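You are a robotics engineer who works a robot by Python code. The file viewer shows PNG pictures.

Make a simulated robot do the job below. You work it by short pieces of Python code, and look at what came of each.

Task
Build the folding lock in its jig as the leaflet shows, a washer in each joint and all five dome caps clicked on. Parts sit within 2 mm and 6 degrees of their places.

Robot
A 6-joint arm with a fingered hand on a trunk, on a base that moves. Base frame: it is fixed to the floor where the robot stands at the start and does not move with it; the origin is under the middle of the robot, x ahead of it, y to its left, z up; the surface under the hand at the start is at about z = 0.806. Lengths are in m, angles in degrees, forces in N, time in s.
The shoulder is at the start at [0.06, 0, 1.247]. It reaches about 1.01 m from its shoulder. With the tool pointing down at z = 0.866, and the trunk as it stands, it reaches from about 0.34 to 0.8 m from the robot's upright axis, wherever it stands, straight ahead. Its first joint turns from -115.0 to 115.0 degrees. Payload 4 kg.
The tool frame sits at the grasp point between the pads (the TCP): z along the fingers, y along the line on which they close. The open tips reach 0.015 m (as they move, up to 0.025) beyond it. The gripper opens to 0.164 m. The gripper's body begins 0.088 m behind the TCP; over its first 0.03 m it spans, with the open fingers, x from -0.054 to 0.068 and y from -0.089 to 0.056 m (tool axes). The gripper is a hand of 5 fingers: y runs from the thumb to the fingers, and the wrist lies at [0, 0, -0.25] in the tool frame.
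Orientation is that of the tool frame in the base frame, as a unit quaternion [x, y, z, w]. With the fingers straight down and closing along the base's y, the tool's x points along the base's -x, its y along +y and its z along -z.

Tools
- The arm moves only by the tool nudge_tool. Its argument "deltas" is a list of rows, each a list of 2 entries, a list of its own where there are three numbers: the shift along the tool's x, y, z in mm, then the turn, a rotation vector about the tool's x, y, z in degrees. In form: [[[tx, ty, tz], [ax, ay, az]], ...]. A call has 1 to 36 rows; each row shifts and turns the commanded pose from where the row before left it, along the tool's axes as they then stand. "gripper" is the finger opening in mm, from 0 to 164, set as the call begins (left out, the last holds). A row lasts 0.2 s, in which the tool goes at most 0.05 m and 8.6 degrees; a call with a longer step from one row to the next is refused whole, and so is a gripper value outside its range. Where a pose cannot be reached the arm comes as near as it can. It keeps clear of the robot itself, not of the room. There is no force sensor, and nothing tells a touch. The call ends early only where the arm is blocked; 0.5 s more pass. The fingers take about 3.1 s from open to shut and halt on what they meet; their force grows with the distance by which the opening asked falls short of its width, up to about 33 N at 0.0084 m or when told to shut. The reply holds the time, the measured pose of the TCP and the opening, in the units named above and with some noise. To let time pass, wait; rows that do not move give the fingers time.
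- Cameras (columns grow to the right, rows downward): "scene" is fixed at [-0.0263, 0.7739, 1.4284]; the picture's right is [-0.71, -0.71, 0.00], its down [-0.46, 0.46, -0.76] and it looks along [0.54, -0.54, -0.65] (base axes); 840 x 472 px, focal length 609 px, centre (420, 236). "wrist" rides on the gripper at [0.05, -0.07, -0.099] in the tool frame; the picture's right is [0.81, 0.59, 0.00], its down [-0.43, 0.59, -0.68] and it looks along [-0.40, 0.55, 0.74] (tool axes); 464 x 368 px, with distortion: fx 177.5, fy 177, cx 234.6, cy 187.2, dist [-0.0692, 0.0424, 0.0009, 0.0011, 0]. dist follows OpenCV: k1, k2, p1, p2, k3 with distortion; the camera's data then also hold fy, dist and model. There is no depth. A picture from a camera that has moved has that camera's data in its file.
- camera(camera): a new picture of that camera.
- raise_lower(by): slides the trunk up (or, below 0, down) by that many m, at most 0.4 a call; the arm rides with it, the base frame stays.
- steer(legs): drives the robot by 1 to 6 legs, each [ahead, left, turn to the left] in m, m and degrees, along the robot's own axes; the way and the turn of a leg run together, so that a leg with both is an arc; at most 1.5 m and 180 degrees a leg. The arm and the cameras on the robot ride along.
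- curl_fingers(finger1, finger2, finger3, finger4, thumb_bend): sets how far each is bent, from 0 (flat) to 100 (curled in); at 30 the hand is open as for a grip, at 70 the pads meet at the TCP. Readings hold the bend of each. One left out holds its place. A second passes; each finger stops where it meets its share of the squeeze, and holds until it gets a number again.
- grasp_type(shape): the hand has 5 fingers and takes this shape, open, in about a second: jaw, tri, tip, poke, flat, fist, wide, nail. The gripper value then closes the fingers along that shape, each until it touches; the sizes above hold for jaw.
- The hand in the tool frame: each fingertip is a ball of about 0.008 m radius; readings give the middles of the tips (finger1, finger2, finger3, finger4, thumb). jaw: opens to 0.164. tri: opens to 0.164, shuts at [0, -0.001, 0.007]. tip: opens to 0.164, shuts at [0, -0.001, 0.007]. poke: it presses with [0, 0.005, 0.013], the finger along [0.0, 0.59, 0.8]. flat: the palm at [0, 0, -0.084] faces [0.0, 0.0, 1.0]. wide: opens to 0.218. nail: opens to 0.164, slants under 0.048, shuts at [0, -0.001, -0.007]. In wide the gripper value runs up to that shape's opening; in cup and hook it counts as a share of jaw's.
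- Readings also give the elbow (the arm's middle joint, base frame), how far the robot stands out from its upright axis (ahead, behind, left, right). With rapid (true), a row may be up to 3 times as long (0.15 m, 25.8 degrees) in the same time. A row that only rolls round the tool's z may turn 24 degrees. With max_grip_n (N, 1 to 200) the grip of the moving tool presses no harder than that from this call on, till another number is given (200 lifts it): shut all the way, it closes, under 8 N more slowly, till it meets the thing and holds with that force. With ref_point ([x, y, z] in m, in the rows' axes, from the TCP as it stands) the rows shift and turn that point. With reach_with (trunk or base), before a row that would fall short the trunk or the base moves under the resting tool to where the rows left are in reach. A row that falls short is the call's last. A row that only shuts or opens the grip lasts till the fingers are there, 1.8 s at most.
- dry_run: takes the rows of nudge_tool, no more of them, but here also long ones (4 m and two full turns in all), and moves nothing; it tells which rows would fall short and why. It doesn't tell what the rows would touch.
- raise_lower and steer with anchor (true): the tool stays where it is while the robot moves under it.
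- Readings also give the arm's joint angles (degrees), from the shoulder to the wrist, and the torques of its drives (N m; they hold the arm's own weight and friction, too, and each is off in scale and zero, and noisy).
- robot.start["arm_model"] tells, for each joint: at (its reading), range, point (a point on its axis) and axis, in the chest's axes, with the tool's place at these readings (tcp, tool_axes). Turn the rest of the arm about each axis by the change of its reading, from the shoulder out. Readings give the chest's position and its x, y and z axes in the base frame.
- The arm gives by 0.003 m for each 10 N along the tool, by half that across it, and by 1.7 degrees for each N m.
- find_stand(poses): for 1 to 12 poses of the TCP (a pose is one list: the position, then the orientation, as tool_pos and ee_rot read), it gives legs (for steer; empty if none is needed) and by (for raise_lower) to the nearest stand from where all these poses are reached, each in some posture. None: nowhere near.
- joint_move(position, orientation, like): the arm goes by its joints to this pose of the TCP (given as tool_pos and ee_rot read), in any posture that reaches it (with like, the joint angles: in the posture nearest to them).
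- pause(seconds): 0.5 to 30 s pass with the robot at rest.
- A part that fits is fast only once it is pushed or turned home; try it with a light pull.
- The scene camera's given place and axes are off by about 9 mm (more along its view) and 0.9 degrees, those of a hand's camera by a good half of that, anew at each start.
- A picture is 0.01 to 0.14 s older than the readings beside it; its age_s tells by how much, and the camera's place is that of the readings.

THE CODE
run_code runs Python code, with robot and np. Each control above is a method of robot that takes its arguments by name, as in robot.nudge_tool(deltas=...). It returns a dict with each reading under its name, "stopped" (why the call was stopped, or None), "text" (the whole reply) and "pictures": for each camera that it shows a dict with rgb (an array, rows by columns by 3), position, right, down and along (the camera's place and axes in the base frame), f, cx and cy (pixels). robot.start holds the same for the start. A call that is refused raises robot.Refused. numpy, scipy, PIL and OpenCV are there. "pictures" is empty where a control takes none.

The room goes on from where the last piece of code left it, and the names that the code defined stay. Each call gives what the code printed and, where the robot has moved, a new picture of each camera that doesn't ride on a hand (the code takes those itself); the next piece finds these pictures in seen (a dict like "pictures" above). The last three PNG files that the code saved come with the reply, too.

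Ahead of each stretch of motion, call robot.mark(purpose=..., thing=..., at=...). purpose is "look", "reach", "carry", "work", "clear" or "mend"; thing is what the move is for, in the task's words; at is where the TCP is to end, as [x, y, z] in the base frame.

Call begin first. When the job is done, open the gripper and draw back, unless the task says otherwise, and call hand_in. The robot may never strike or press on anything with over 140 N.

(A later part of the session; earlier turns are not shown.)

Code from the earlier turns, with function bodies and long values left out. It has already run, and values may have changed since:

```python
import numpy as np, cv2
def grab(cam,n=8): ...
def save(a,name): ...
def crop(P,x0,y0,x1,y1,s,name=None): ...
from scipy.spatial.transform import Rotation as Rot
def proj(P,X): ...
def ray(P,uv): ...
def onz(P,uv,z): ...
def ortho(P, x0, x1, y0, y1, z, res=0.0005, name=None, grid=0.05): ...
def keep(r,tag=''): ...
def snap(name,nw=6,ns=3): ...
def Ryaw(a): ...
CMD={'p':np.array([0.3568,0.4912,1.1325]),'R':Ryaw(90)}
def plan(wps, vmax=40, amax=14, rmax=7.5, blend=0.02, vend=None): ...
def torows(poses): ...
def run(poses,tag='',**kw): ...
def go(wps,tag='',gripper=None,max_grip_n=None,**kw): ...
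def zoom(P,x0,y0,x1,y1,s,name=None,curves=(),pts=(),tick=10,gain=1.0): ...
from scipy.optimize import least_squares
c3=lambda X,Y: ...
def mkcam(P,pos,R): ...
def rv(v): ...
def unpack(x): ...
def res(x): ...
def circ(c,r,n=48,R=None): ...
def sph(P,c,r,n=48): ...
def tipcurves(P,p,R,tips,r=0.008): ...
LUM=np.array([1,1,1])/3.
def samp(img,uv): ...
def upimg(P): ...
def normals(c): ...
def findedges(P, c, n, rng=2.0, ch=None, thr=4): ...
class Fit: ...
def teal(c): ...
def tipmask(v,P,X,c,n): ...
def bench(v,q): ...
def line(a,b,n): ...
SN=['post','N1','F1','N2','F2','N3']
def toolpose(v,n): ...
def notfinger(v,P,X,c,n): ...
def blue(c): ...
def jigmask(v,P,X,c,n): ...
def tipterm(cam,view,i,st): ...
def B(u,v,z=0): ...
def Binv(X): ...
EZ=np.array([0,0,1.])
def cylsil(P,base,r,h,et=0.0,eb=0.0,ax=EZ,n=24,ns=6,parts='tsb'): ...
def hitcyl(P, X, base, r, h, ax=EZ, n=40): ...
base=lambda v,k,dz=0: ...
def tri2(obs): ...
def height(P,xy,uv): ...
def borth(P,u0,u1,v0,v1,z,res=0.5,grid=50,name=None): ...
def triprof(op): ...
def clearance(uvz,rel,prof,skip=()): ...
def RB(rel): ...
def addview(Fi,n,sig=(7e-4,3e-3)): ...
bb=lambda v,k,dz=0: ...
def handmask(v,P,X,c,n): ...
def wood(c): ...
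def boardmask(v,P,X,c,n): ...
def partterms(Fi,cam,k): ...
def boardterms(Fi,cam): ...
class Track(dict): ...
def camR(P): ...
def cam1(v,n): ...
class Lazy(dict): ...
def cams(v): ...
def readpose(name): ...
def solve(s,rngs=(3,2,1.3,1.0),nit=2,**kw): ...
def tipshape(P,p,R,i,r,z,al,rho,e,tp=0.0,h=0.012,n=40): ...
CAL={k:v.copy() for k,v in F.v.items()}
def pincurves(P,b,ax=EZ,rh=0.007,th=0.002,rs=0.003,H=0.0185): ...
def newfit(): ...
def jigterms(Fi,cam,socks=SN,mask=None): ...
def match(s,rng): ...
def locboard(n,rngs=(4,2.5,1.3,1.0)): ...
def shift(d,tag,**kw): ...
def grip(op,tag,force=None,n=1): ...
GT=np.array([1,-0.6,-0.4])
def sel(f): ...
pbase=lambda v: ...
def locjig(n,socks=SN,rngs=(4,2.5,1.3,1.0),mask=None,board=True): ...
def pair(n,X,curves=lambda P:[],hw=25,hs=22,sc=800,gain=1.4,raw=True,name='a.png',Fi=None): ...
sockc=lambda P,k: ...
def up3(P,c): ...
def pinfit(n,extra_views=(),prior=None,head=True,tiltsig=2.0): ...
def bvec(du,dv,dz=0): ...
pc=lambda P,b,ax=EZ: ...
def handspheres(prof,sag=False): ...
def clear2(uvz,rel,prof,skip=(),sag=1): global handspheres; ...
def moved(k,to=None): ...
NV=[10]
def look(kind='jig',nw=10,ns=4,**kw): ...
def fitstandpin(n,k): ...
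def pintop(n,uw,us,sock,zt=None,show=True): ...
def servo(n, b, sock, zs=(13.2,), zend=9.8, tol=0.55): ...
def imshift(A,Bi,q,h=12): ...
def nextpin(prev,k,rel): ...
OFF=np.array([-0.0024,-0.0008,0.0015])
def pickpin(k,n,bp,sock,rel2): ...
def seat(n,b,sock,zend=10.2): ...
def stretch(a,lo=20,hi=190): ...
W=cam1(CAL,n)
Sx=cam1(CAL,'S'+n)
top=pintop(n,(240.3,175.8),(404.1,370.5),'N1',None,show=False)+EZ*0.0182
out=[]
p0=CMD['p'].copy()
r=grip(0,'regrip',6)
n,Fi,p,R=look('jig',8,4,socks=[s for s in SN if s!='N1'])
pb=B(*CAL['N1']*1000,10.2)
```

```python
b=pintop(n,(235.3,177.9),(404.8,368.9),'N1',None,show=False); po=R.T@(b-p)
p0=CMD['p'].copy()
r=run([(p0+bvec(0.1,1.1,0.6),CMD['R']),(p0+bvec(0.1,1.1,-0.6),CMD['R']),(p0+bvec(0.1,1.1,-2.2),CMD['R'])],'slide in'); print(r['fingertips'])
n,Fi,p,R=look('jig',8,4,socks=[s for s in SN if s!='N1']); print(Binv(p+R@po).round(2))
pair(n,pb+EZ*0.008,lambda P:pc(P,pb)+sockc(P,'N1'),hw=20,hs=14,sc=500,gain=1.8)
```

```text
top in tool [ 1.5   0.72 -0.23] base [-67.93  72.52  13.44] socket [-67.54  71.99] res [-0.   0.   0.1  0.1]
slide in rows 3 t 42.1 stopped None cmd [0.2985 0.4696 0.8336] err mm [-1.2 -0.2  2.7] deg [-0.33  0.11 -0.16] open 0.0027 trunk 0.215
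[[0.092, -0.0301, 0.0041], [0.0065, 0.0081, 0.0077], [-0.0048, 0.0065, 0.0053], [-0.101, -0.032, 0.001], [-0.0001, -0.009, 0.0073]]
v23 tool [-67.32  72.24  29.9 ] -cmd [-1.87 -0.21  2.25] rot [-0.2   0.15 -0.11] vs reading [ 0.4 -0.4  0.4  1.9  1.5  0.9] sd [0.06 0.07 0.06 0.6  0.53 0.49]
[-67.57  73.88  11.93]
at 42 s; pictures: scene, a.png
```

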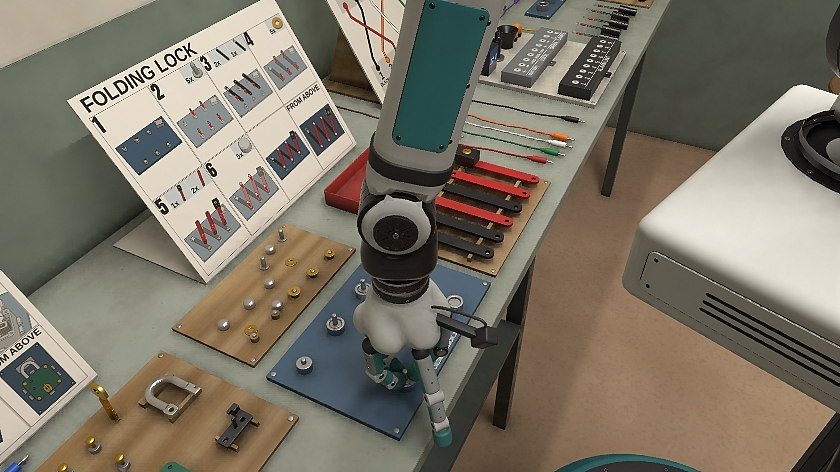

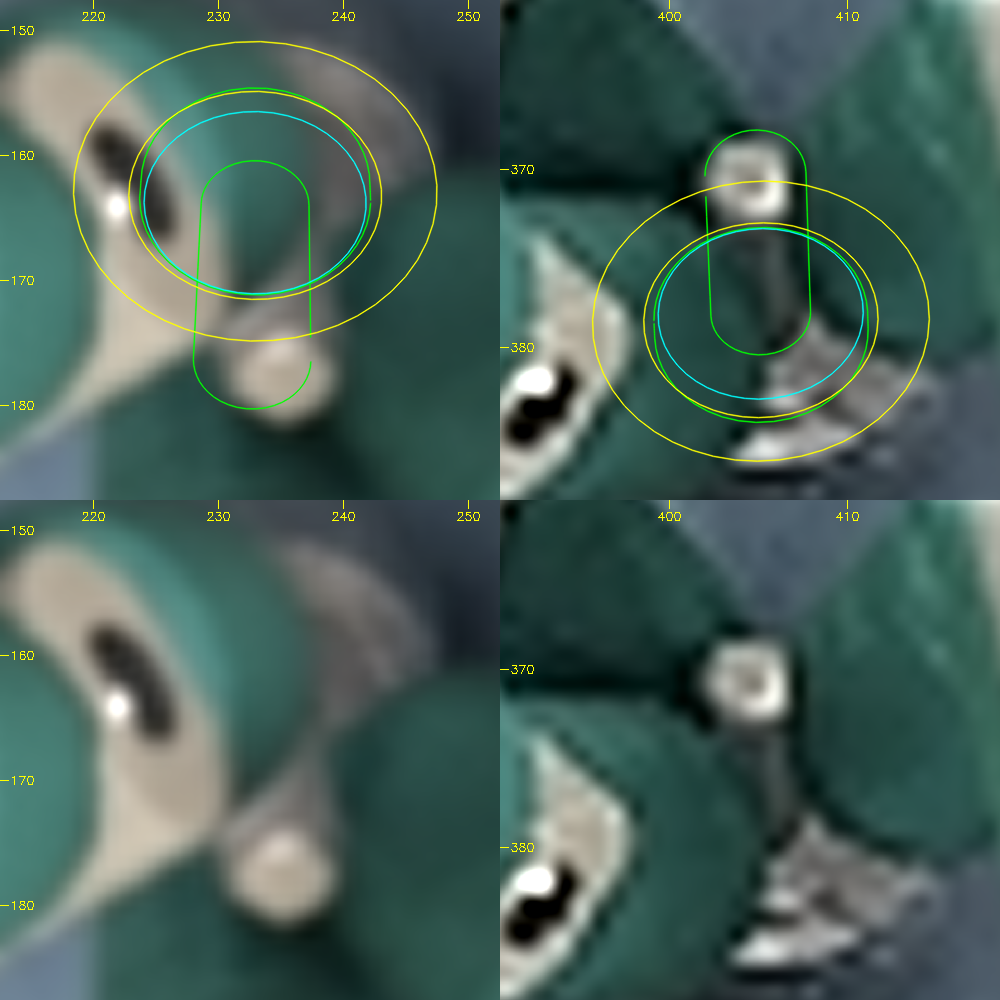

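```python
r=grip(15,'release',200)
n,Fi,p,R=look('jig',8,4,socks=[s for s in SN if s!='N1'])
pair(n,pb+EZ*0.008,lambda P:pc(P,pb)+sockc(P,'N1'),hw=20,hs=14,sc=450,gain=1.8)
```

```text
release rows 1 t 43.6 stopped None cmd [0.2985 0.4696 0.8336] err mm [-2.1 -0.6  2.3] deg [-0.33  0.11 -0.27] open 0.0163 trunk 0.215
v24 tool [-67.69  72.06  28.84] -cmd [-2.16 -0.49  1.19] rot [-0.27  0.19 -0.1 ] vs reading [ 0.1 -0.5 -0.3  0.9  2.3  2.3] sd [0.07 0.08 0.07 0.68 0.59 0.51]
at 44 s; pictures: scene, a.png
```

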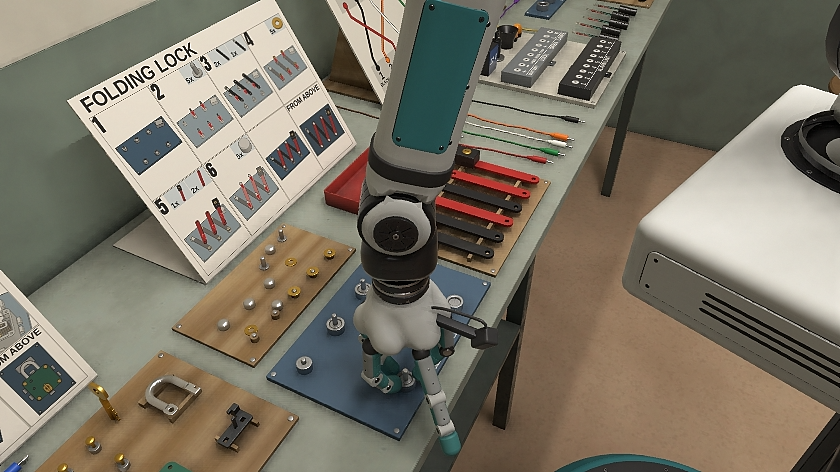

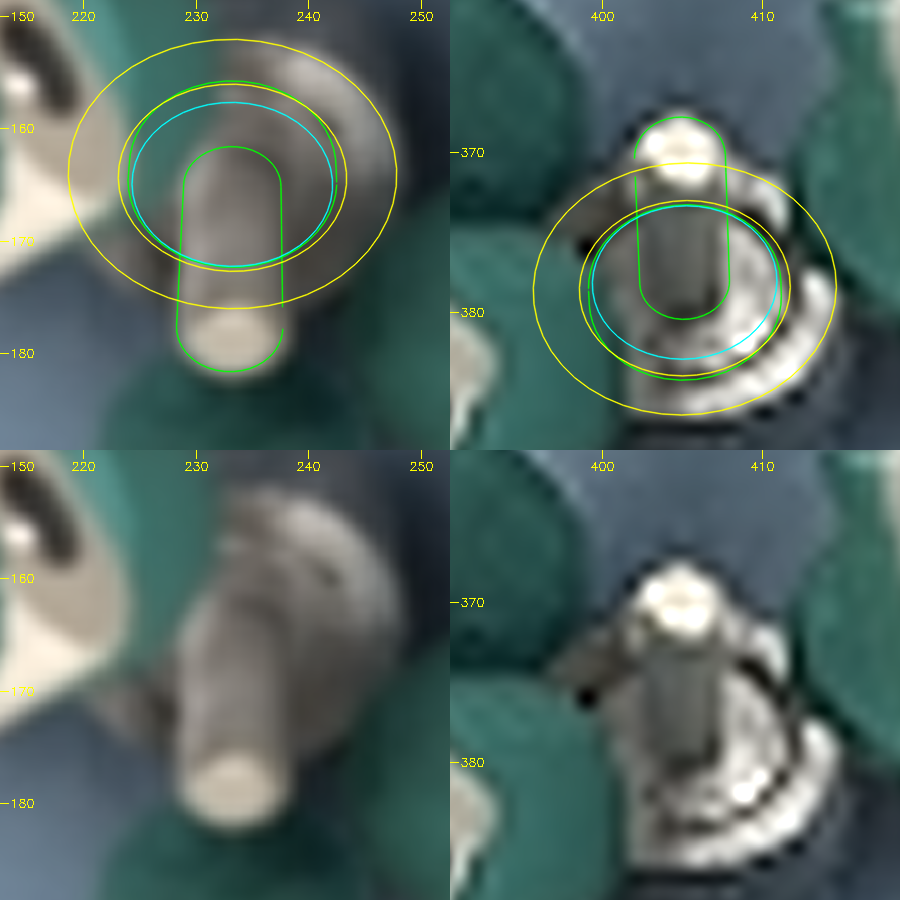

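```python
GOFF=np.array([0.0013,0.0010,0])
def nextpin(prev,k,rel):
    robot.mark(purpose='reach',thing='next pin',at=list(B(*CAL[k]*1000,20)))
    Rt=RB(rel); tgt=B(*CAL[k]*1000,42)-Rt@GOFF-OFF; p0=CMD['p'].copy(); top=B(0,0,66)[2]
    r=go([([p0[0],p0[1],top],None),([tgt[0],tgt[1],top],Rt),(tgt,None)],'over '+k,vmax=35,amax=10,blend=0.014)
    n,Fi,p,R=look('board',8,4); Fi,bp=fitstandpin(n,k)
    Sx=cam1(CAL,'S'+n); b=B(*CAL[prev]*1000,10.2); q=np.round(proj(Sx,b)[0])
    save(np.hstack([zoom(Sx,q[0]-15,q[1]-19,q[0]+15,q[1]+11,12,gain=1.2,curves=pc(Sx,b)),zoom(Sx,q[0]-15,q[1]-19,q[0]+15,q[1]+11,12,gain=1.2),Fi.show(n,(205,125,265,185),6,gain=1.6)]),'a.png')
    return n,bp
OFF=np.array([-0.002,-0.0007,0.0013])
n,bp=nextpin('N1','P4',15)
```

```text
over P4 rows 13 t 46.7 stopped None cmd [0.6017 0.4705 0.8467] err mm [-1.7 -1.3 -0.1] deg [-0.26  0.01 -0.05] open 0.0158 trunk 0.215
v25 tool [221.17 -22.41  41.68] -cmd [-1.43 -1.05  0.98] rot [-0.37 -0.07 -0.11] vs reading [ 0.1 -0.6  0.4 -1.8 -0.9 -0.7] sd [0.01 0.04 0.06 0.7  0.18 0.3 ]
P4 [221.37 -20.39] -> [221.54 -19.77]
v25 head 30 mean -0.07 rms 0.16 | v25 shaft 11 mean 0.30 rms 0.52 |
at 47 s; pictures: scene, a.png
```

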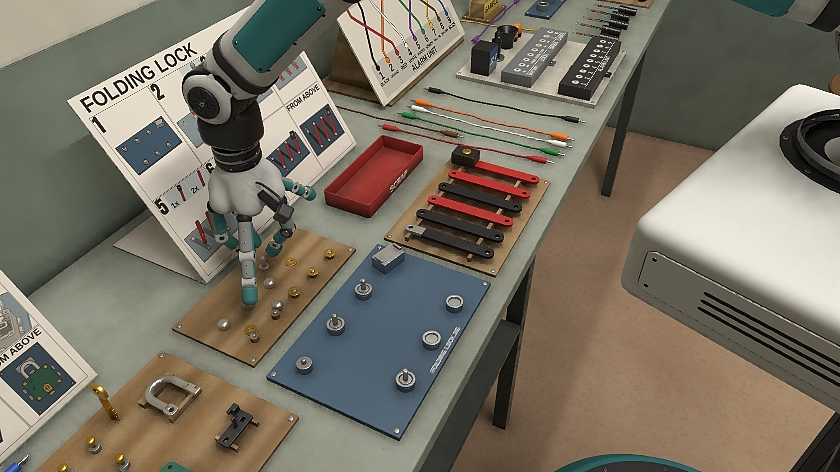

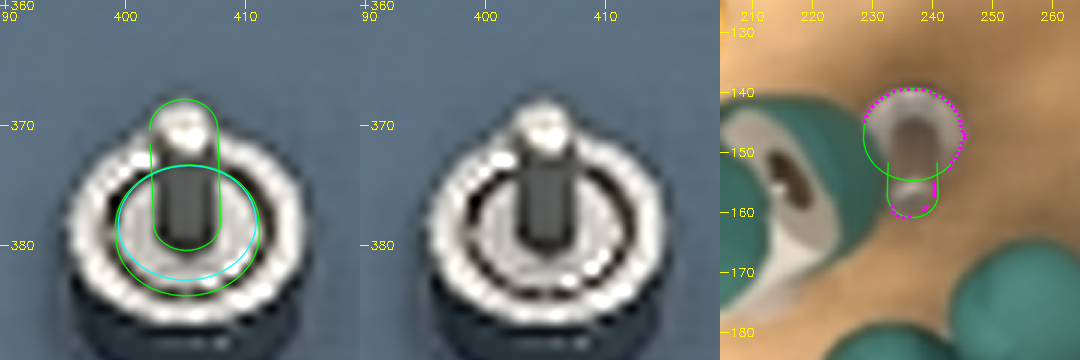

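```python
PINOFF=np.array([0.0014,0.0012,0.0205]); OFFJ=np.array([-0.0027,0.0,0.001])
def pickpin(k,n,bp,sock,rel2):
    p,R=toolpose(CAL,n); tgt=bp+EZ*0.0222-R@GOFF; d=tgt-p; print('d',(d*1000).round(2))
    go([(CMD['p']+[d[0],d[1],-0.005],None),(CMD['p']+d,None)],'down '+k,vmax=12,amax=5)
    n2,Fi,p,R=look('board',4,1); e=R.T@(bp-p)*1000; print('pin in tool',e.round(2)); assert np.hypot(e[0]-1.3,e[1]-1)<1.8
    r=grip(0,'grip '+k,8); print(r['fingertips'],r['bend'])
    robot.mark(purpose='carry',thing='pin to its socket in the jig',at=list(B(*CAL[sock]*1000,30)))
    Rt=RB(rel2); tgt=B(*CAL[sock]*1000,33)-Rt@PINOFF-OFFJ; p0=CMD['p'].copy(); top=B(0,0,66)[2]
    r=go([([p0[0],p0[1],top],None),([tgt[0],tgt[1],top],Rt),(tgt,None)],'over '+sock,vmax=35,amax=8,blend=0.014); print(r['fingertips'],r['bend'])
    moved(k,sock)
    n4,Fi,p,R=look('jig',16,6)
    pb=p+R@PINOFF; print(Binv(pb).round(2),(CAL[sock]*1000).round(2))
    pair(n4,pb+EZ*0.008,lambda P:pc(P,pb),hw=18,hs=13,sc=560,gain=1.8)
    return n4
n=pickpin('P4',n,bp,'N2',32)
```

```text
d [ -0.61   0.99 -21.47]
down P4 rows 4 t 47.9 stopped None cmd [0.6011 0.4715 0.8252] err mm [-1.2 -3.2  0.8] deg [-0.2   0.11  0.11] open 0.0158 trunk 0.215
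v26 tool [220.71 -21.46  20.16] -cmd [-1.56 -1.28  0.93] rot [-0.36  0.19 -0.2 ] vs reading [-0.5  1.   0.1 -1.8  2.1 -4.9] sd [0.03 0.05 0.08 0.8  0.52 0.53]
pin in tool [ 1.5   1.37 22.14]
grip P4 rows 1 t 49.0 stopped None cmd [0.6011 0.4715 0.8252] err mm [-1.1 -3.1  1.2] deg [-0.2   0.11  0.11] open 0.0 trunk 0.215
[[0.1126, -0.0359, -0.0103], [0.0078, 0.0098, 0.0072], [-0.005, 0.0062, 0.0089], [-0.112, -0.036, -0.0109], [-0.0006, -0.0078, 0.0071]] [0.0, 68.0, 68.0, 0.0, 70.0]
over N2 rows 14 t 52.3 stopped None cmd [0.3219 0.3989 0.8585] err mm [-1.7 -0.1  1.3] deg [-0.11  0.04 -0.06] open 0.0012 trunk 0.215
[[0.0917, -0.03, 0.0043], [0.0069, 0.0094, 0.0075], [-0.0045, 0.0063, 0.0057], [-0.0917, -0.03, 0.0038], [-0.0004, -0.0069, 0.0067]] [26.0, 68.0, 70.0, 24.0, 70.0]
v27 tool [-67.19  -2.39  53.22] -cmd [-1.82 -0.31  0.72] rot [-0.32 -0.1  -0.16] vs reading [-0.  -0.5 -0.4 -4.2 -1.8 -0.8] sd [0.05 0.06 0.07 0.58 0.48 0.46]
[-66.91  -0.68  32.71] [-6.765e+01  1.000e-02]
at 52 s; pictures: scene, a.png
```

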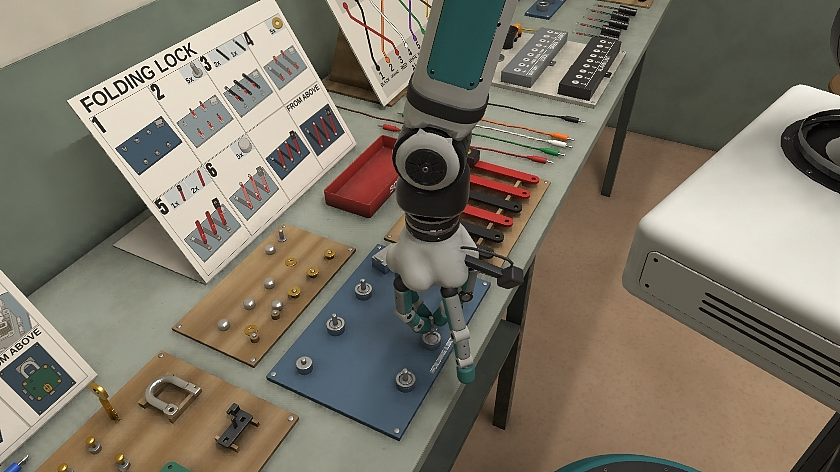

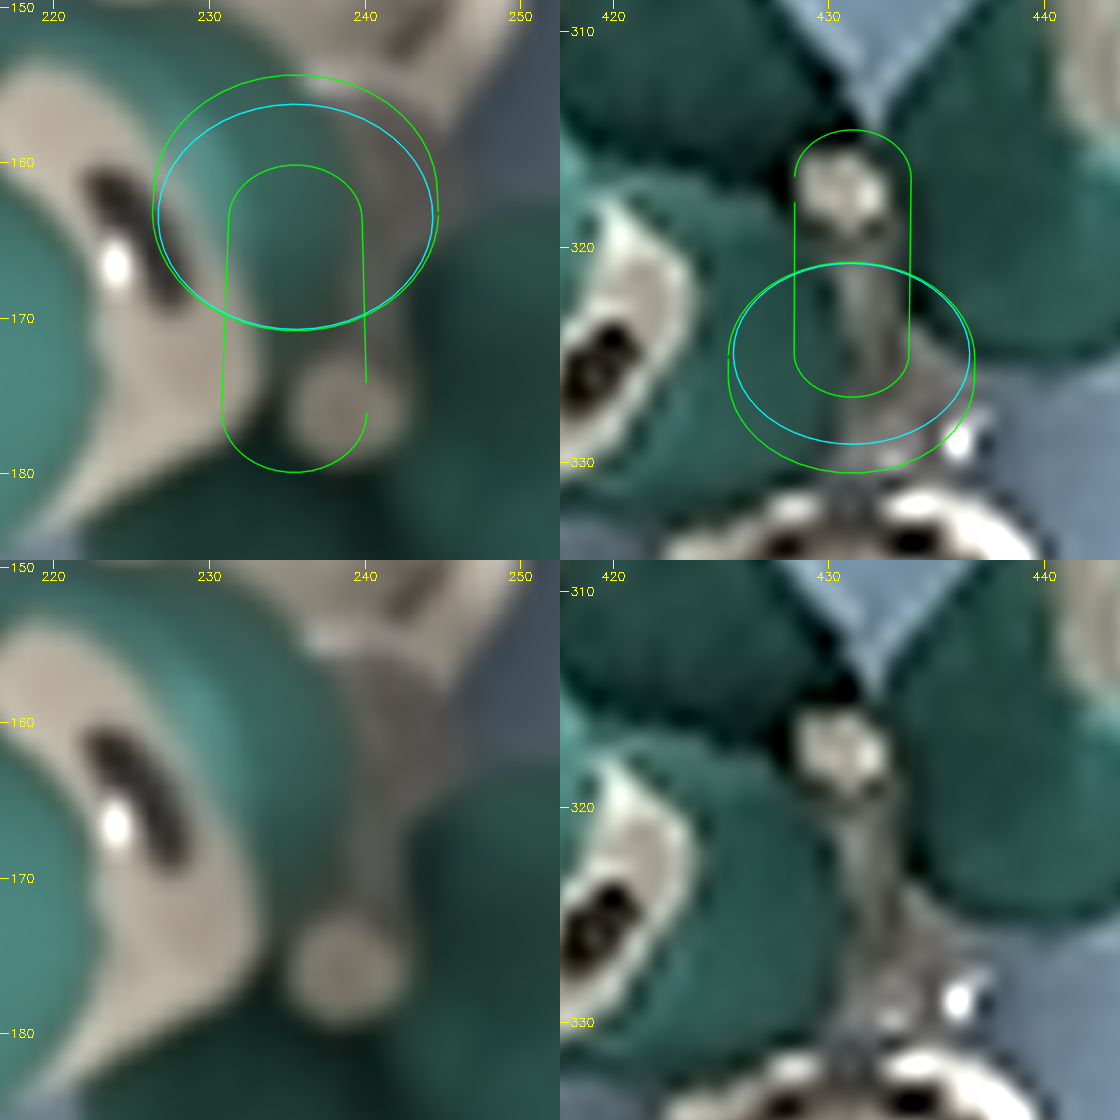

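```python
def dcurve(c,q):
    a,b=c[:-1],c[1:]; d=b-a; t=np.clip(((q-a)*d).sum(1)/((d*d).sum(1)+1e-12),0,1); f=a+d*t[:,None]; e=np.linalg.norm(f-q,axis=1); i=e.argmin()
    return e[i]*np.sign(np.dot(q-f[i],f[i]-c.mean(0)))
def pinman(n,uw,us,wsil=(),stop=(),ssil=(),wtop=(),show=True,sock=None):
    W=cam1(CAL,n); Sx=cam1(CAL,'S'+n); p,R=toolpose(CAL,n)
    def pose(x): return p+R@(PINOFF+x[:3]/1000), R@rv(np.radians([x[3],x[4],0]))@np.array([0,0,-1.])
    def f(x):
        b,ax=pose(x); X=b+ax*0.0182; o=list((proj(W,X)[0]-uw)/0.3)+list((proj(Sx,X)[0]-us)/0.4)
        Rm=Rot.align_vectors([ax],[EZ])[0].as_matrix()
        for P,pts,sg in((W,wsil,0.35),(Sx,ssil,0.4)):
            c=proj(P,cylsil(P,b,0.0073,0.0025,0.0005,0.0005,ax)); o+=[dcurve(c,np.array(q))/sg for q in pts]
        for P,pts,sg in((W,wtop,0.4),(Sx,stop,0.4)):
            c=proj(P,circ(b+ax*0.0024,0.007,60,Rm)); o+=[dcurve(c,np.array(q))/sg for q in pts]
        return np.r_[o,x[2]/1.5,x[3:]/4]
    so=least_squares(f,np.full(5,0.01),diff_step=None); b,ax=pose(so.x); sd=np.sqrt(np.diag(np.linalg.inv(so.jac.T@so.jac)))
    print('base in tool',(R.T@(b-p)*1000).round(2),'tilt',so.x[3:].round(1),'sd',sd.round(2),'base',Binv(b).round(2),'res',so.fun.round(1))
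    if show: pair(n,b+EZ*0.008,lambda P:pc(P,b,ax)+(sockc(P,sock) if sock else []),hw=18,hs=13,sc=560,gain=2.0,raw=False)
    return b,ax
b,ax=pinman(n,(238.8,175.8),(430.6,317.2),wsil=[(246.3,159.3),(246.8,162)],wtop=[(237.3,155.3),(241,155.6),(244,157.2)],stop=[(436,329),(433,329.9),(437.1,327.6)])
W=cam1(CAL,n); z=zoom(W,228,146,256,174,20).astype(float); ch=(z[...,0]-z[...,2]); 
save(np.hstack([stretch(z,25,120),np.dstack([stretch(ch,-18,14)]*3)]),'b.png')
```

```text
base in tool [ 3.74  0.34 19.36] tilt [ 4.  -0.5] sd [0.26 0.41 0.56 1.36 1.13] base [-68.87   0.86  33.84] res [-0.3  0.4  0.8  1.1 -0.4  0.3 -0.6 -0.2 -0.2  1.2 -0.   1.1 -0.8  1.
 -0.1]
at 52 s; pictures: a.png, b.png
```

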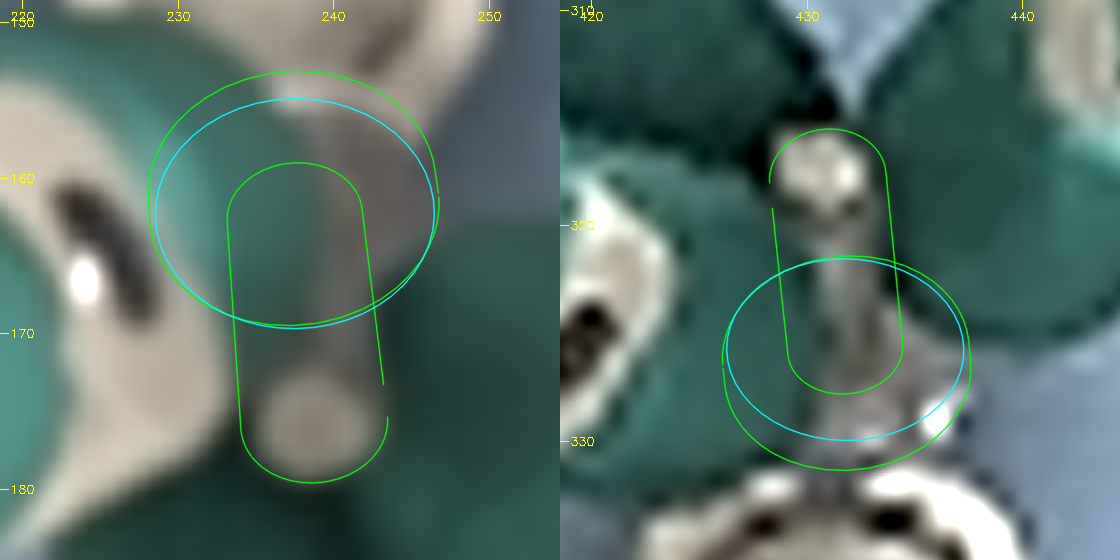

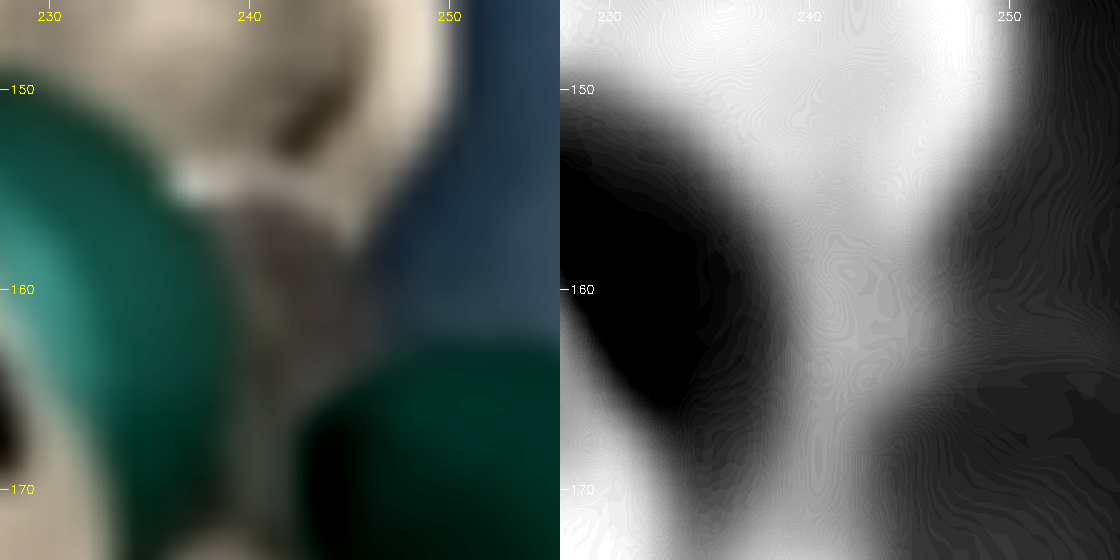

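```python
def servo(n,b,ax,sock,zh=13.6,zend=10.3,tol=0.6):
    p,R=toolpose(CAL,n); po=R.T@(b-p); pa=R.T@ax; goal=CAL[sock]*1000; socks=[s for s in SN if s!=sock]
    cur=Binv(b); e=goal-cur[:2]; d=bvec(e[0],e[1],zh-cur[2]); p0=CMD['p'].copy()
    go([(p0+[d[0],d[1],d[2]*0.3],None),(p0+d,None)],'to rim',vmax=9,amax=4)
    for it in range(3):
        n,Fi,p,R=look('jig',8,3,socks=socks); cur=Binv(p+R@po); e=goal-cur[:2]; print('base',cur.round(2),'err',e.round(2))
        if np.linalg.norm(e)<tol or it==2: break
        shift(bvec(e[0]*0.8,e[1]*0.8,min(0,13.0-cur[2])),'align '+sock,vmax=4,amax=3)
    p0=CMD['p'].copy(); dz=zend-cur[2]; e=e*0.5
    r=run([(p0+bvec(e[0],e[1],dz*f),CMD['R']) for f in(0.5,1)],'seat '+sock); print(r['fingertips'])
    n,Fi,p,R=look('jig',10,4,socks=socks); pb=p+R@po; print('base',Binv(pb).round(2),goal.round(2))
    pair(n,pb+EZ*0.008,lambda P:pc(P,pb,R@pa)+sockc(P,sock),hw=20,hs=14,sc=450,gain=1.8)
    return n
n=servo(n,b,ax,'N2')
```

```text
to rim rows 4 t 53.6 stopped None cmd [0.3233 0.3984 0.8382] err mm [-2.3 -1.   1.6] deg [-0.11  0.04 -0.06] open 0.0004 trunk 0.215
v28 tool [-66.19  -3.13  33.44] -cmd [-2.07 -0.28  1.18] rot [-0.29 -0.1  -0.14] vs reading [-0.3  0.   0.4 -3.8 -1.5 -0.2] sd [0.06 0.07 0.07 0.63 0.49 0.5 ]
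base [-67.86   0.13  14.06] err [ 0.21 -0.12]
seat N2 rows 2 t 54.5 stopped None cmd [0.3235 0.3984 0.8345] err mm [-1.9 -1.3  2.7] deg [-0.11  0.04 -0.06] open 0.0004 trunk 0.215
[[0.0908, -0.029, 0.0053], [0.0069, 0.0081, 0.0064], [-0.0045, 0.0071, 0.0057], [-0.0891, -0.0291, 0.0046], [-0.0004, -0.0069, 0.0067]]
v29 tool [-66.42  -3.08  30.58] -cmd [-2.42 -0.28  2.07] rot [-0.27 -0.1  -0.15] vs reading [ 0.1 -0.3  0.5 -3.4 -1.4 -0.7] sd [0.06 0.07 0.07 0.62 0.49 0.51]
base [-68.09   0.18  11.19] [-6.765e+01  1.000e-02]
at 54 s; pictures: scene, a.png
```

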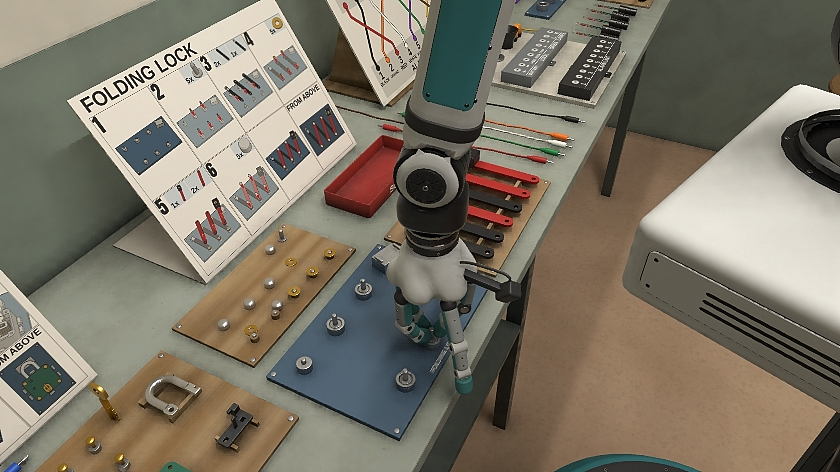

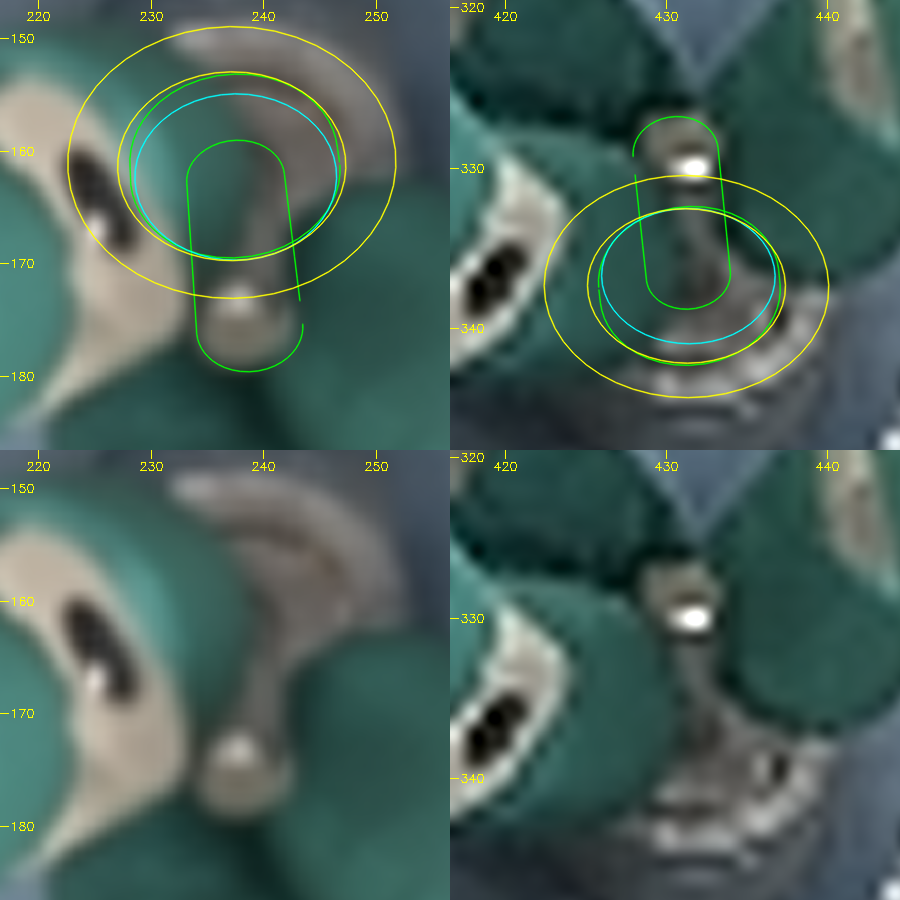

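```python
def relcheck(sock):
    robot.mark(purpose='clear',thing='pin in its socket',at=list(B(*CAL[sock]*1000,66)))
    grip(15,'release',200)
    n,Fi,p,R=look('jig',8,4,socks=[s for s in SN if s!=sock]); pb=B(*CAL[sock]*1000,10.2)
    pair(n,pb+EZ*0.008,lambda P:pc(P,pb)+sockc(P,sock),hw=20,hs=14,sc=400,gain=1.8,name='b.png',raw=False)
    Fi=newfit(); Fi.add('d',[0,0],0.002); W=cam1(CAL,n); e1=W['right']; e2=W['down']
    Fi.term(n,lambda v,P:cylsil(P,pb+EZ*0.012+e1*v['d'][0]+e2*v['d'][1],0.0034,0.0072,0.0015,parts='ts',n=20,ns=4),ch=GT+LUM*0.5,thr=2,name='top',sig=0.4)
    Fi.solve((3,2,1.2)); print('tip off',(Fi.v['d']*1000).round(2)); return np.linalg.norm(Fi.v['d'])<0.0009
print(clear2([*CAL['P5']*1000,20],-22,triprof(15),('P5','P5h'),2))
if relcheck('N2'): n,bp=nextpin('N2','P5',-22)
```

```text
[(11.1, 'leaflet', 1), (11.5, 'C4', 4)]
release rows 1 t 56.0 stopped None cmd [0.3235 0.3984 0.8345] err mm [-0.9 -0.6  0.8] deg [-0.11  0.04 -0.06] open 0.0157 trunk 0.215
v30 tool [-66.21  -3.12  29.85] -cmd [-2.21 -0.25  1.35] rot [-0.3  -0.07 -0.22] vs reading [-0.3 -0.6  1.  -3.8 -0.8 -1.9] sd [0.08 0.11 0.09 0.83 0.57 0.58]
tip off [0.46 0.52]
over P5 rows 13 t 59.0 stopped None cmd [0.6349 0.4148 0.8467] err mm [-0.9 -1.2  1. ] deg [ 0.08  0.08 -0.04] open 0.0158 trunk 0.215
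v31 tool [235.21 -85.33  41.35] -cmd [-1.66 -0.66  0.65] rot [ 0.01  0.15 -0.37] vs reading [-0.8 -0.4 -0.2 -1.5  1.7 -5.4] sd [0.07 0.09 0.11 1.16 1.5  0.74]
P5 [236.29 -84.44] -> [235.38 -83.83]
v31 head 29 mean -0.04 rms 0.22 | v31 shaft 15 mean 0.57 rms 0.64 |
at 59 s; pictures: scene, b.png, a.png
```

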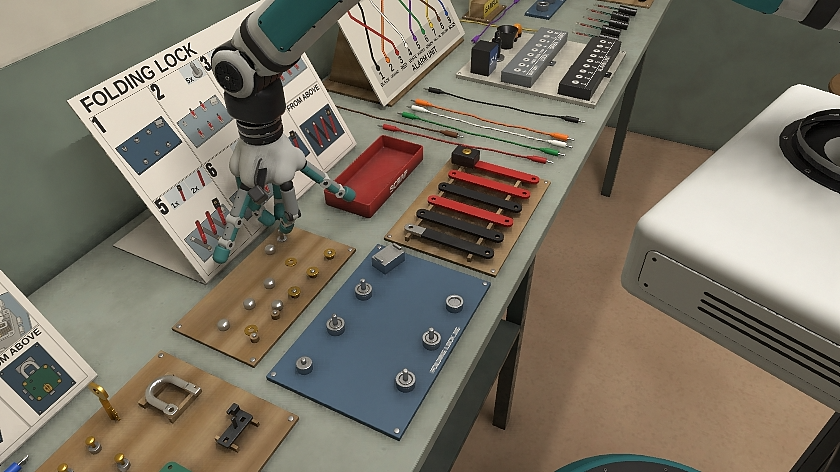

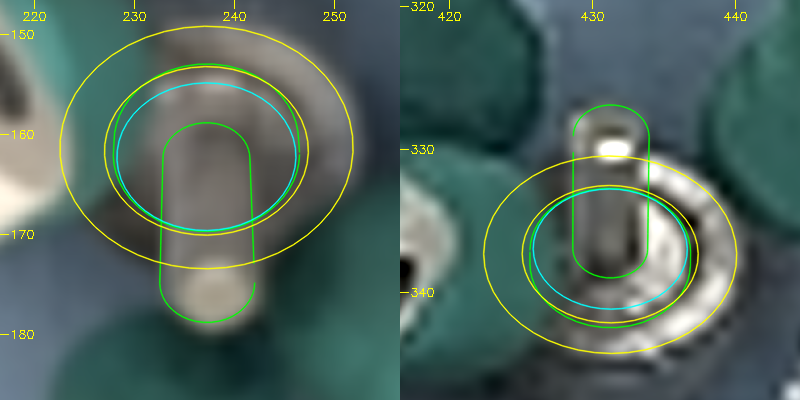

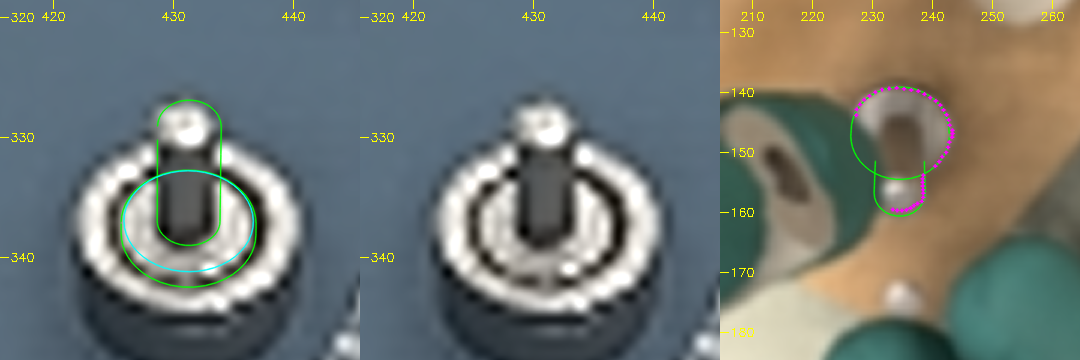

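```python
GOFF=np.array([0.0002,0.0008,0]); PINOFF=np.array([0.0012,0.001,0.020]); OFFJ=np.array([-0.002,-0.0002,0.001])
import inspect
def pickpin(k,n,bp,sock,rel2):
    p,R=toolpose(CAL,n); tgt=bp+EZ*0.0222-R@GOFF; d=tgt-p; print('d',(d*1000).round(2))
    go([(CMD['p']+[d[0],d[1],-0.005],None),(CMD['p']+d,None)],'down '+k,vmax=12,amax=5)
    n2,Fi,p,R=look('board',4,1); e=R.T@(bp-p)*1000; print('pin in tool',e.round(2)); assert np.hypot(e[0]-.2,e[1]-.8)<1.8
    r=grip(0,'grip '+k,8); print(r['fingertips'],r['bend'])
    robot.mark(purpose='carry',thing='pin to its socket in the jig',at=list(B(*CAL[sock]*1000,30)))
    Rt=RB(rel2); tgt=B(*CAL[sock]*1000,35)-Rt@PINOFF-OFFJ; p0=CMD['p'].copy(); top=B(0,0,66)[2]
    r=go([([p0[0],p0[1],top],None),([tgt[0],tgt[1],top],Rt),(tgt,None)],'over '+sock,vmax=35,amax=8,blend=0.014); print(r['fingertips'],r['bend'])
    moved(k,sock)
    n4,Fi,p,R=look('jig',16,6)
    pb=p+R@PINOFF; print(Binv(pb).round(2),(CAL[sock]*1000).round(2))
    pair(n4,pb+EZ*0.008,lambda P:pc(P,pb),hw=18,hs=13,sc=560,gain=1.8)
    return n4
n=pickpin('P5',n,bp,'N3',32)
```

```text
d [ -1.12   1.35 -21.15]
down P5 rows 4 t 60.1 stopped None cmd [0.6338 0.4161 0.8255] err mm [-1.6 -0.3  0.2] deg [0.08 0.08 0.04] open 0.0158 trunk 0.215
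v32 tool [234.76 -83.58  20.12] -cmd [-1.51 -0.48  0.57] rot [ 0.04  0.22 -0.35] vs reading [-0.2  0.1  0.6  0.4  3.  -6. ] sd [0.04 0.07 0.1  0.99 1.35 0.69]
pin in tool [ 0.    0.75 22.12]
grip P5 rows 1 t 61.2 stopped None cmd [0.6338 0.4161 0.8255] err mm [-1.8 -0.8  0.2] deg [0.08 0.08 0.04] open 0.0011 trunk 0.215
[[0.1101, -0.0364, -0.0098], [0.0055, 0.0073, 0.0077], [-0.0065, 0.0058, 0.0081], [-0.108, -0.0348, -0.0061], [0.0002, -0.0091, 0.0054]] [3.0, 69.0, 69.0, 9.0, 69.0]
over N3 rows 14 t 64.5 stopped None cmd [0.3436 0.3311 0.86  ] err mm [-2.8 -0.1  0.7] deg [-0.28  0.23 -0.06] open 0.0022 trunk 0.215
[[0.0886, -0.0295, 0.0049], [0.0065, 0.007, 0.0073], [-0.0053, 0.0077, 0.0062], [-0.0894, -0.0285, 0.0057], [0.0002, -0.0091, 0.0054]] [27.0, 69.0, 70.0, 27.0, 69.0]
v33 tool [-68.   -73.21  54.59] -cmd [-2.15 -0.06  0.59] rot [-0.36 -0.02 -0.17] vs reading [ 0.4 -0.4  0.3 -1.4 -2.1 -2. ] sd [0.07 0.05 0.1  0.56 0.65 0.72]
[-67.81 -71.79  34.59] [-67.68 -71.85]
at 65 s; pictures: scene, a.png
```

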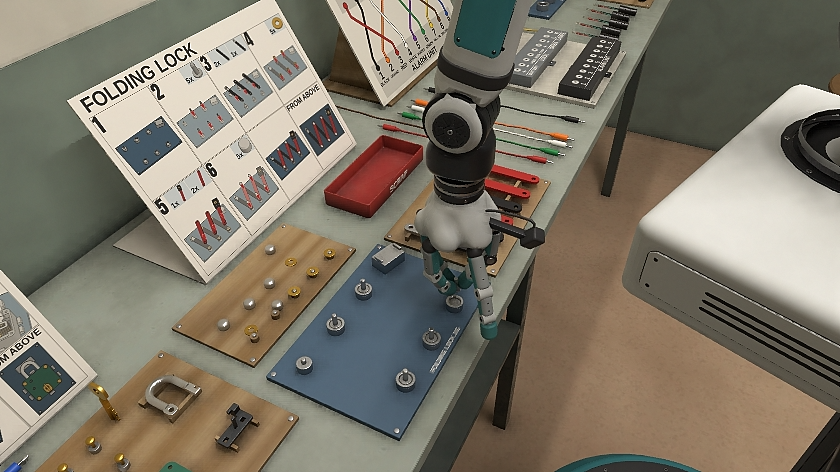

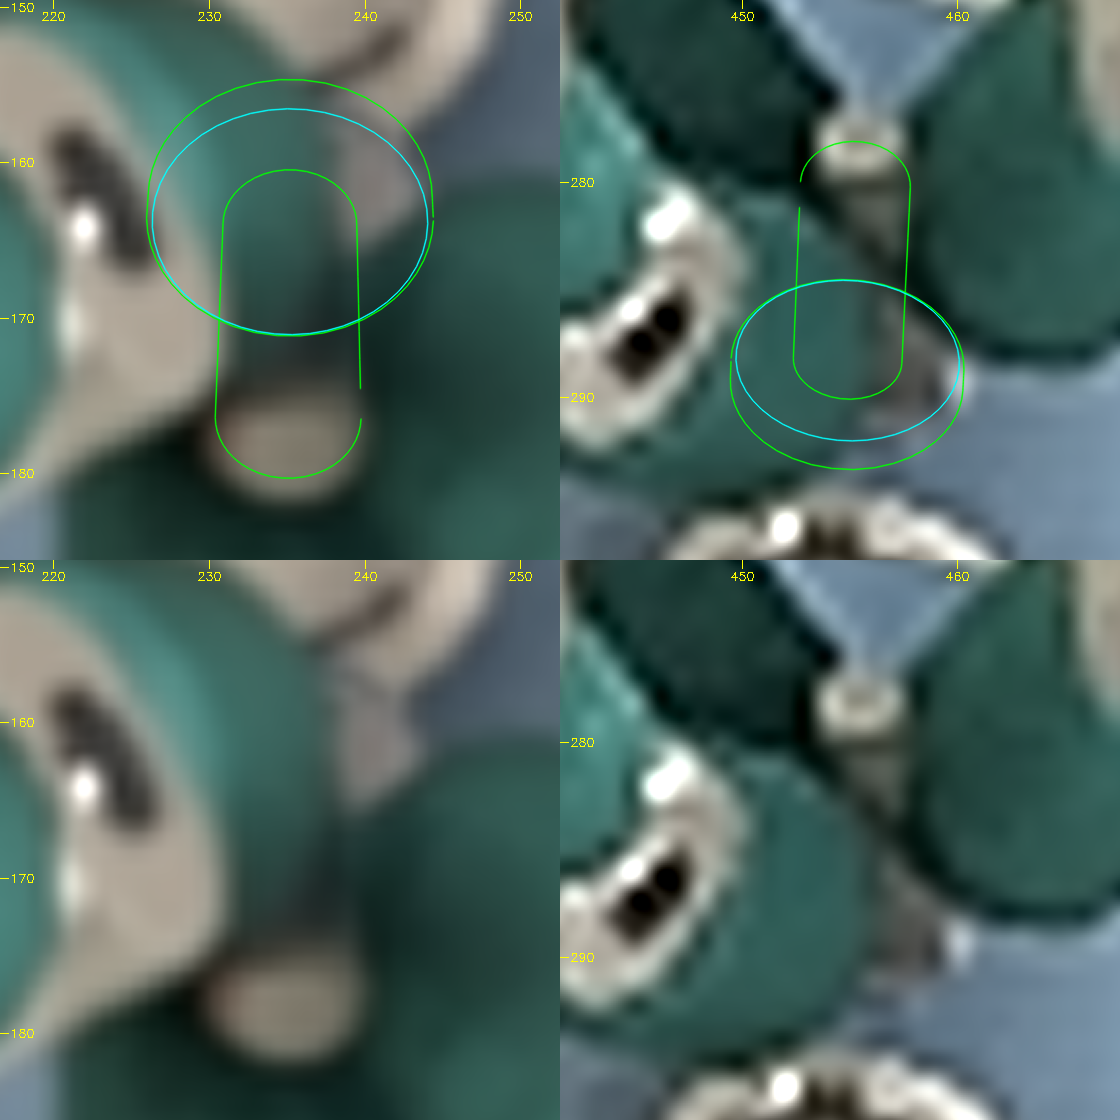

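```python
b,ax=pinman(n,(235.0,178.0),(455.4,278.5),wsil=[(243.4,161),(242.8,158.7)],wtop=[(239,157.4),(241.5,158.7)],stop=[(460.1,289.3),(458.3,291.2)],show=False)
pair(n,b+EZ*0.008,lambda P:pc(P,b,ax),hw=18,hs=13,sc=450,gain=2.0,raw=False,name='b.png')
n=servo(n,b,ax,'N3')
```

```text
base in tool [ 1.67 -0.73 18.17] tilt [4.6 1.6] sd [0.28 0.57 0.59 1.77 1.16] base [-69.52 -72.29  36.42] res [-0.2 -0.3 -0.   1.4 -0.6  0.   0.1  0.7 -0.6  1.1 -1.2  1.2  0.4]
to rim rows 4 t 65.6 stopped None cmd [0.3452 0.3321 0.8371] err mm [-1.5 -0.4  3. ] deg [-0.39  0.26 -0.06] open 0.0022 trunk 0.215
v34 tool [-66.13 -72.63  32.95] -cmd [-2.18  0.09  1.77] rot [-0.47  0.15 -0.25] vs reading [-0.8 -0.4 -0.4 -1.8 -0.4 -2. ] sd [0.09 0.06 0.09 0.48 0.54 0.68]
base [-67.72 -71.72  14.78] err [ 0.04 -0.13]
seat N3 rows 2 t 66.4 stopped None cmd [0.3452 0.332  0.8327] err mm [-2.   0.6  3.4] deg [-0.32  0.12 -0.2 ] open 0.0024 trunk 0.215
[[0.0886, -0.0295, 0.0049], [0.0062, 0.0075, 0.007], [-0.0051, 0.0061, 0.0066], [-0.0888, -0.0298, 0.0046], [0.0002, -0.0091, 0.0054]]
v35 tool [-66.67 -72.62  30.26] -cmd [-2.73 -0.02  3.57] rot [-0.38  0.14 -0.29] vs reading [-0.5 -1.   0.1 -0.7  1.1 -1.6] sd [0.1  0.06 0.09 0.47 0.53 0.66]
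base [-68.24 -71.69  12.1 ] [-67.68 -71.85]
at 66 s; pictures: scene, b.png, a.png
```

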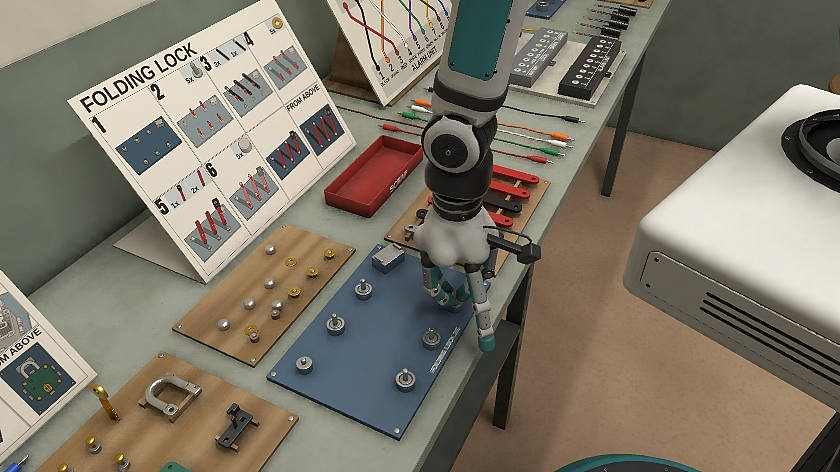

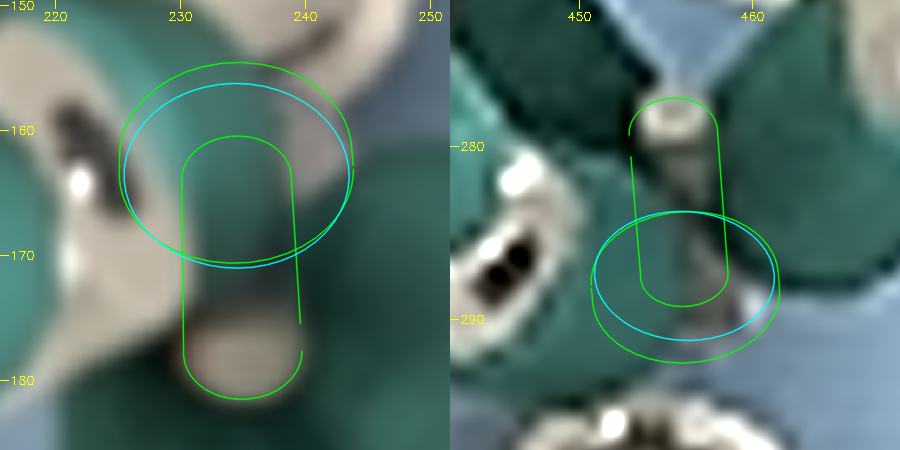

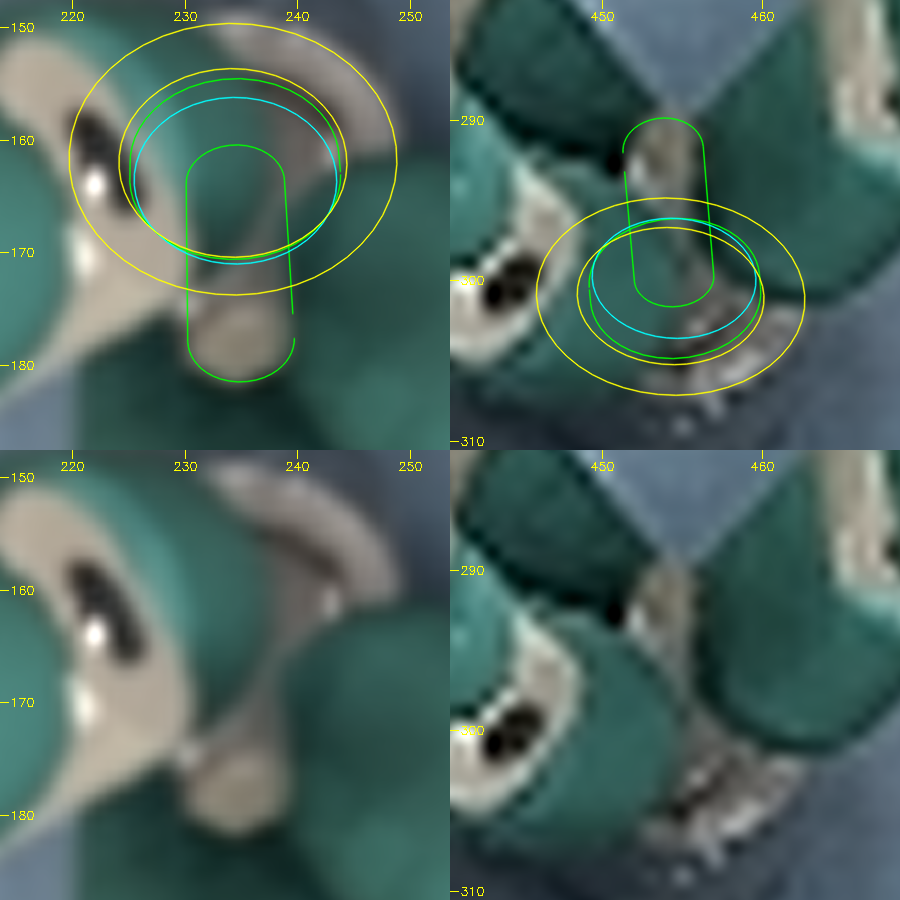

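```python
ok=relcheck('N3'); print(ok)
n='v%d'%NV[0]
zoom(cam1(CAL,'v33'),0,60,220,240,6,'a.png')
```

```text
release rows 1 t 67.9 stopped None cmd [0.3452 0.332  0.8327] err mm [-2.8  0.2  1. ] deg [-0.43  0.16 -0.2 ] open 0.0158 trunk 0.215
v36 tool [-66.36 -72.68  28.26] -cmd [-2.42  0.03  1.57] rot [-0.43  0.12 -0.18] vs reading [-0.1 -0.3  0.2 -0.5  0.7 -0.2] sd [0.08 0.07 0.1  0.6  0.59 0.82]
tip off [0.11 0.5 ]
True
at 68 s; pictures: scene, b.png, a.png
```

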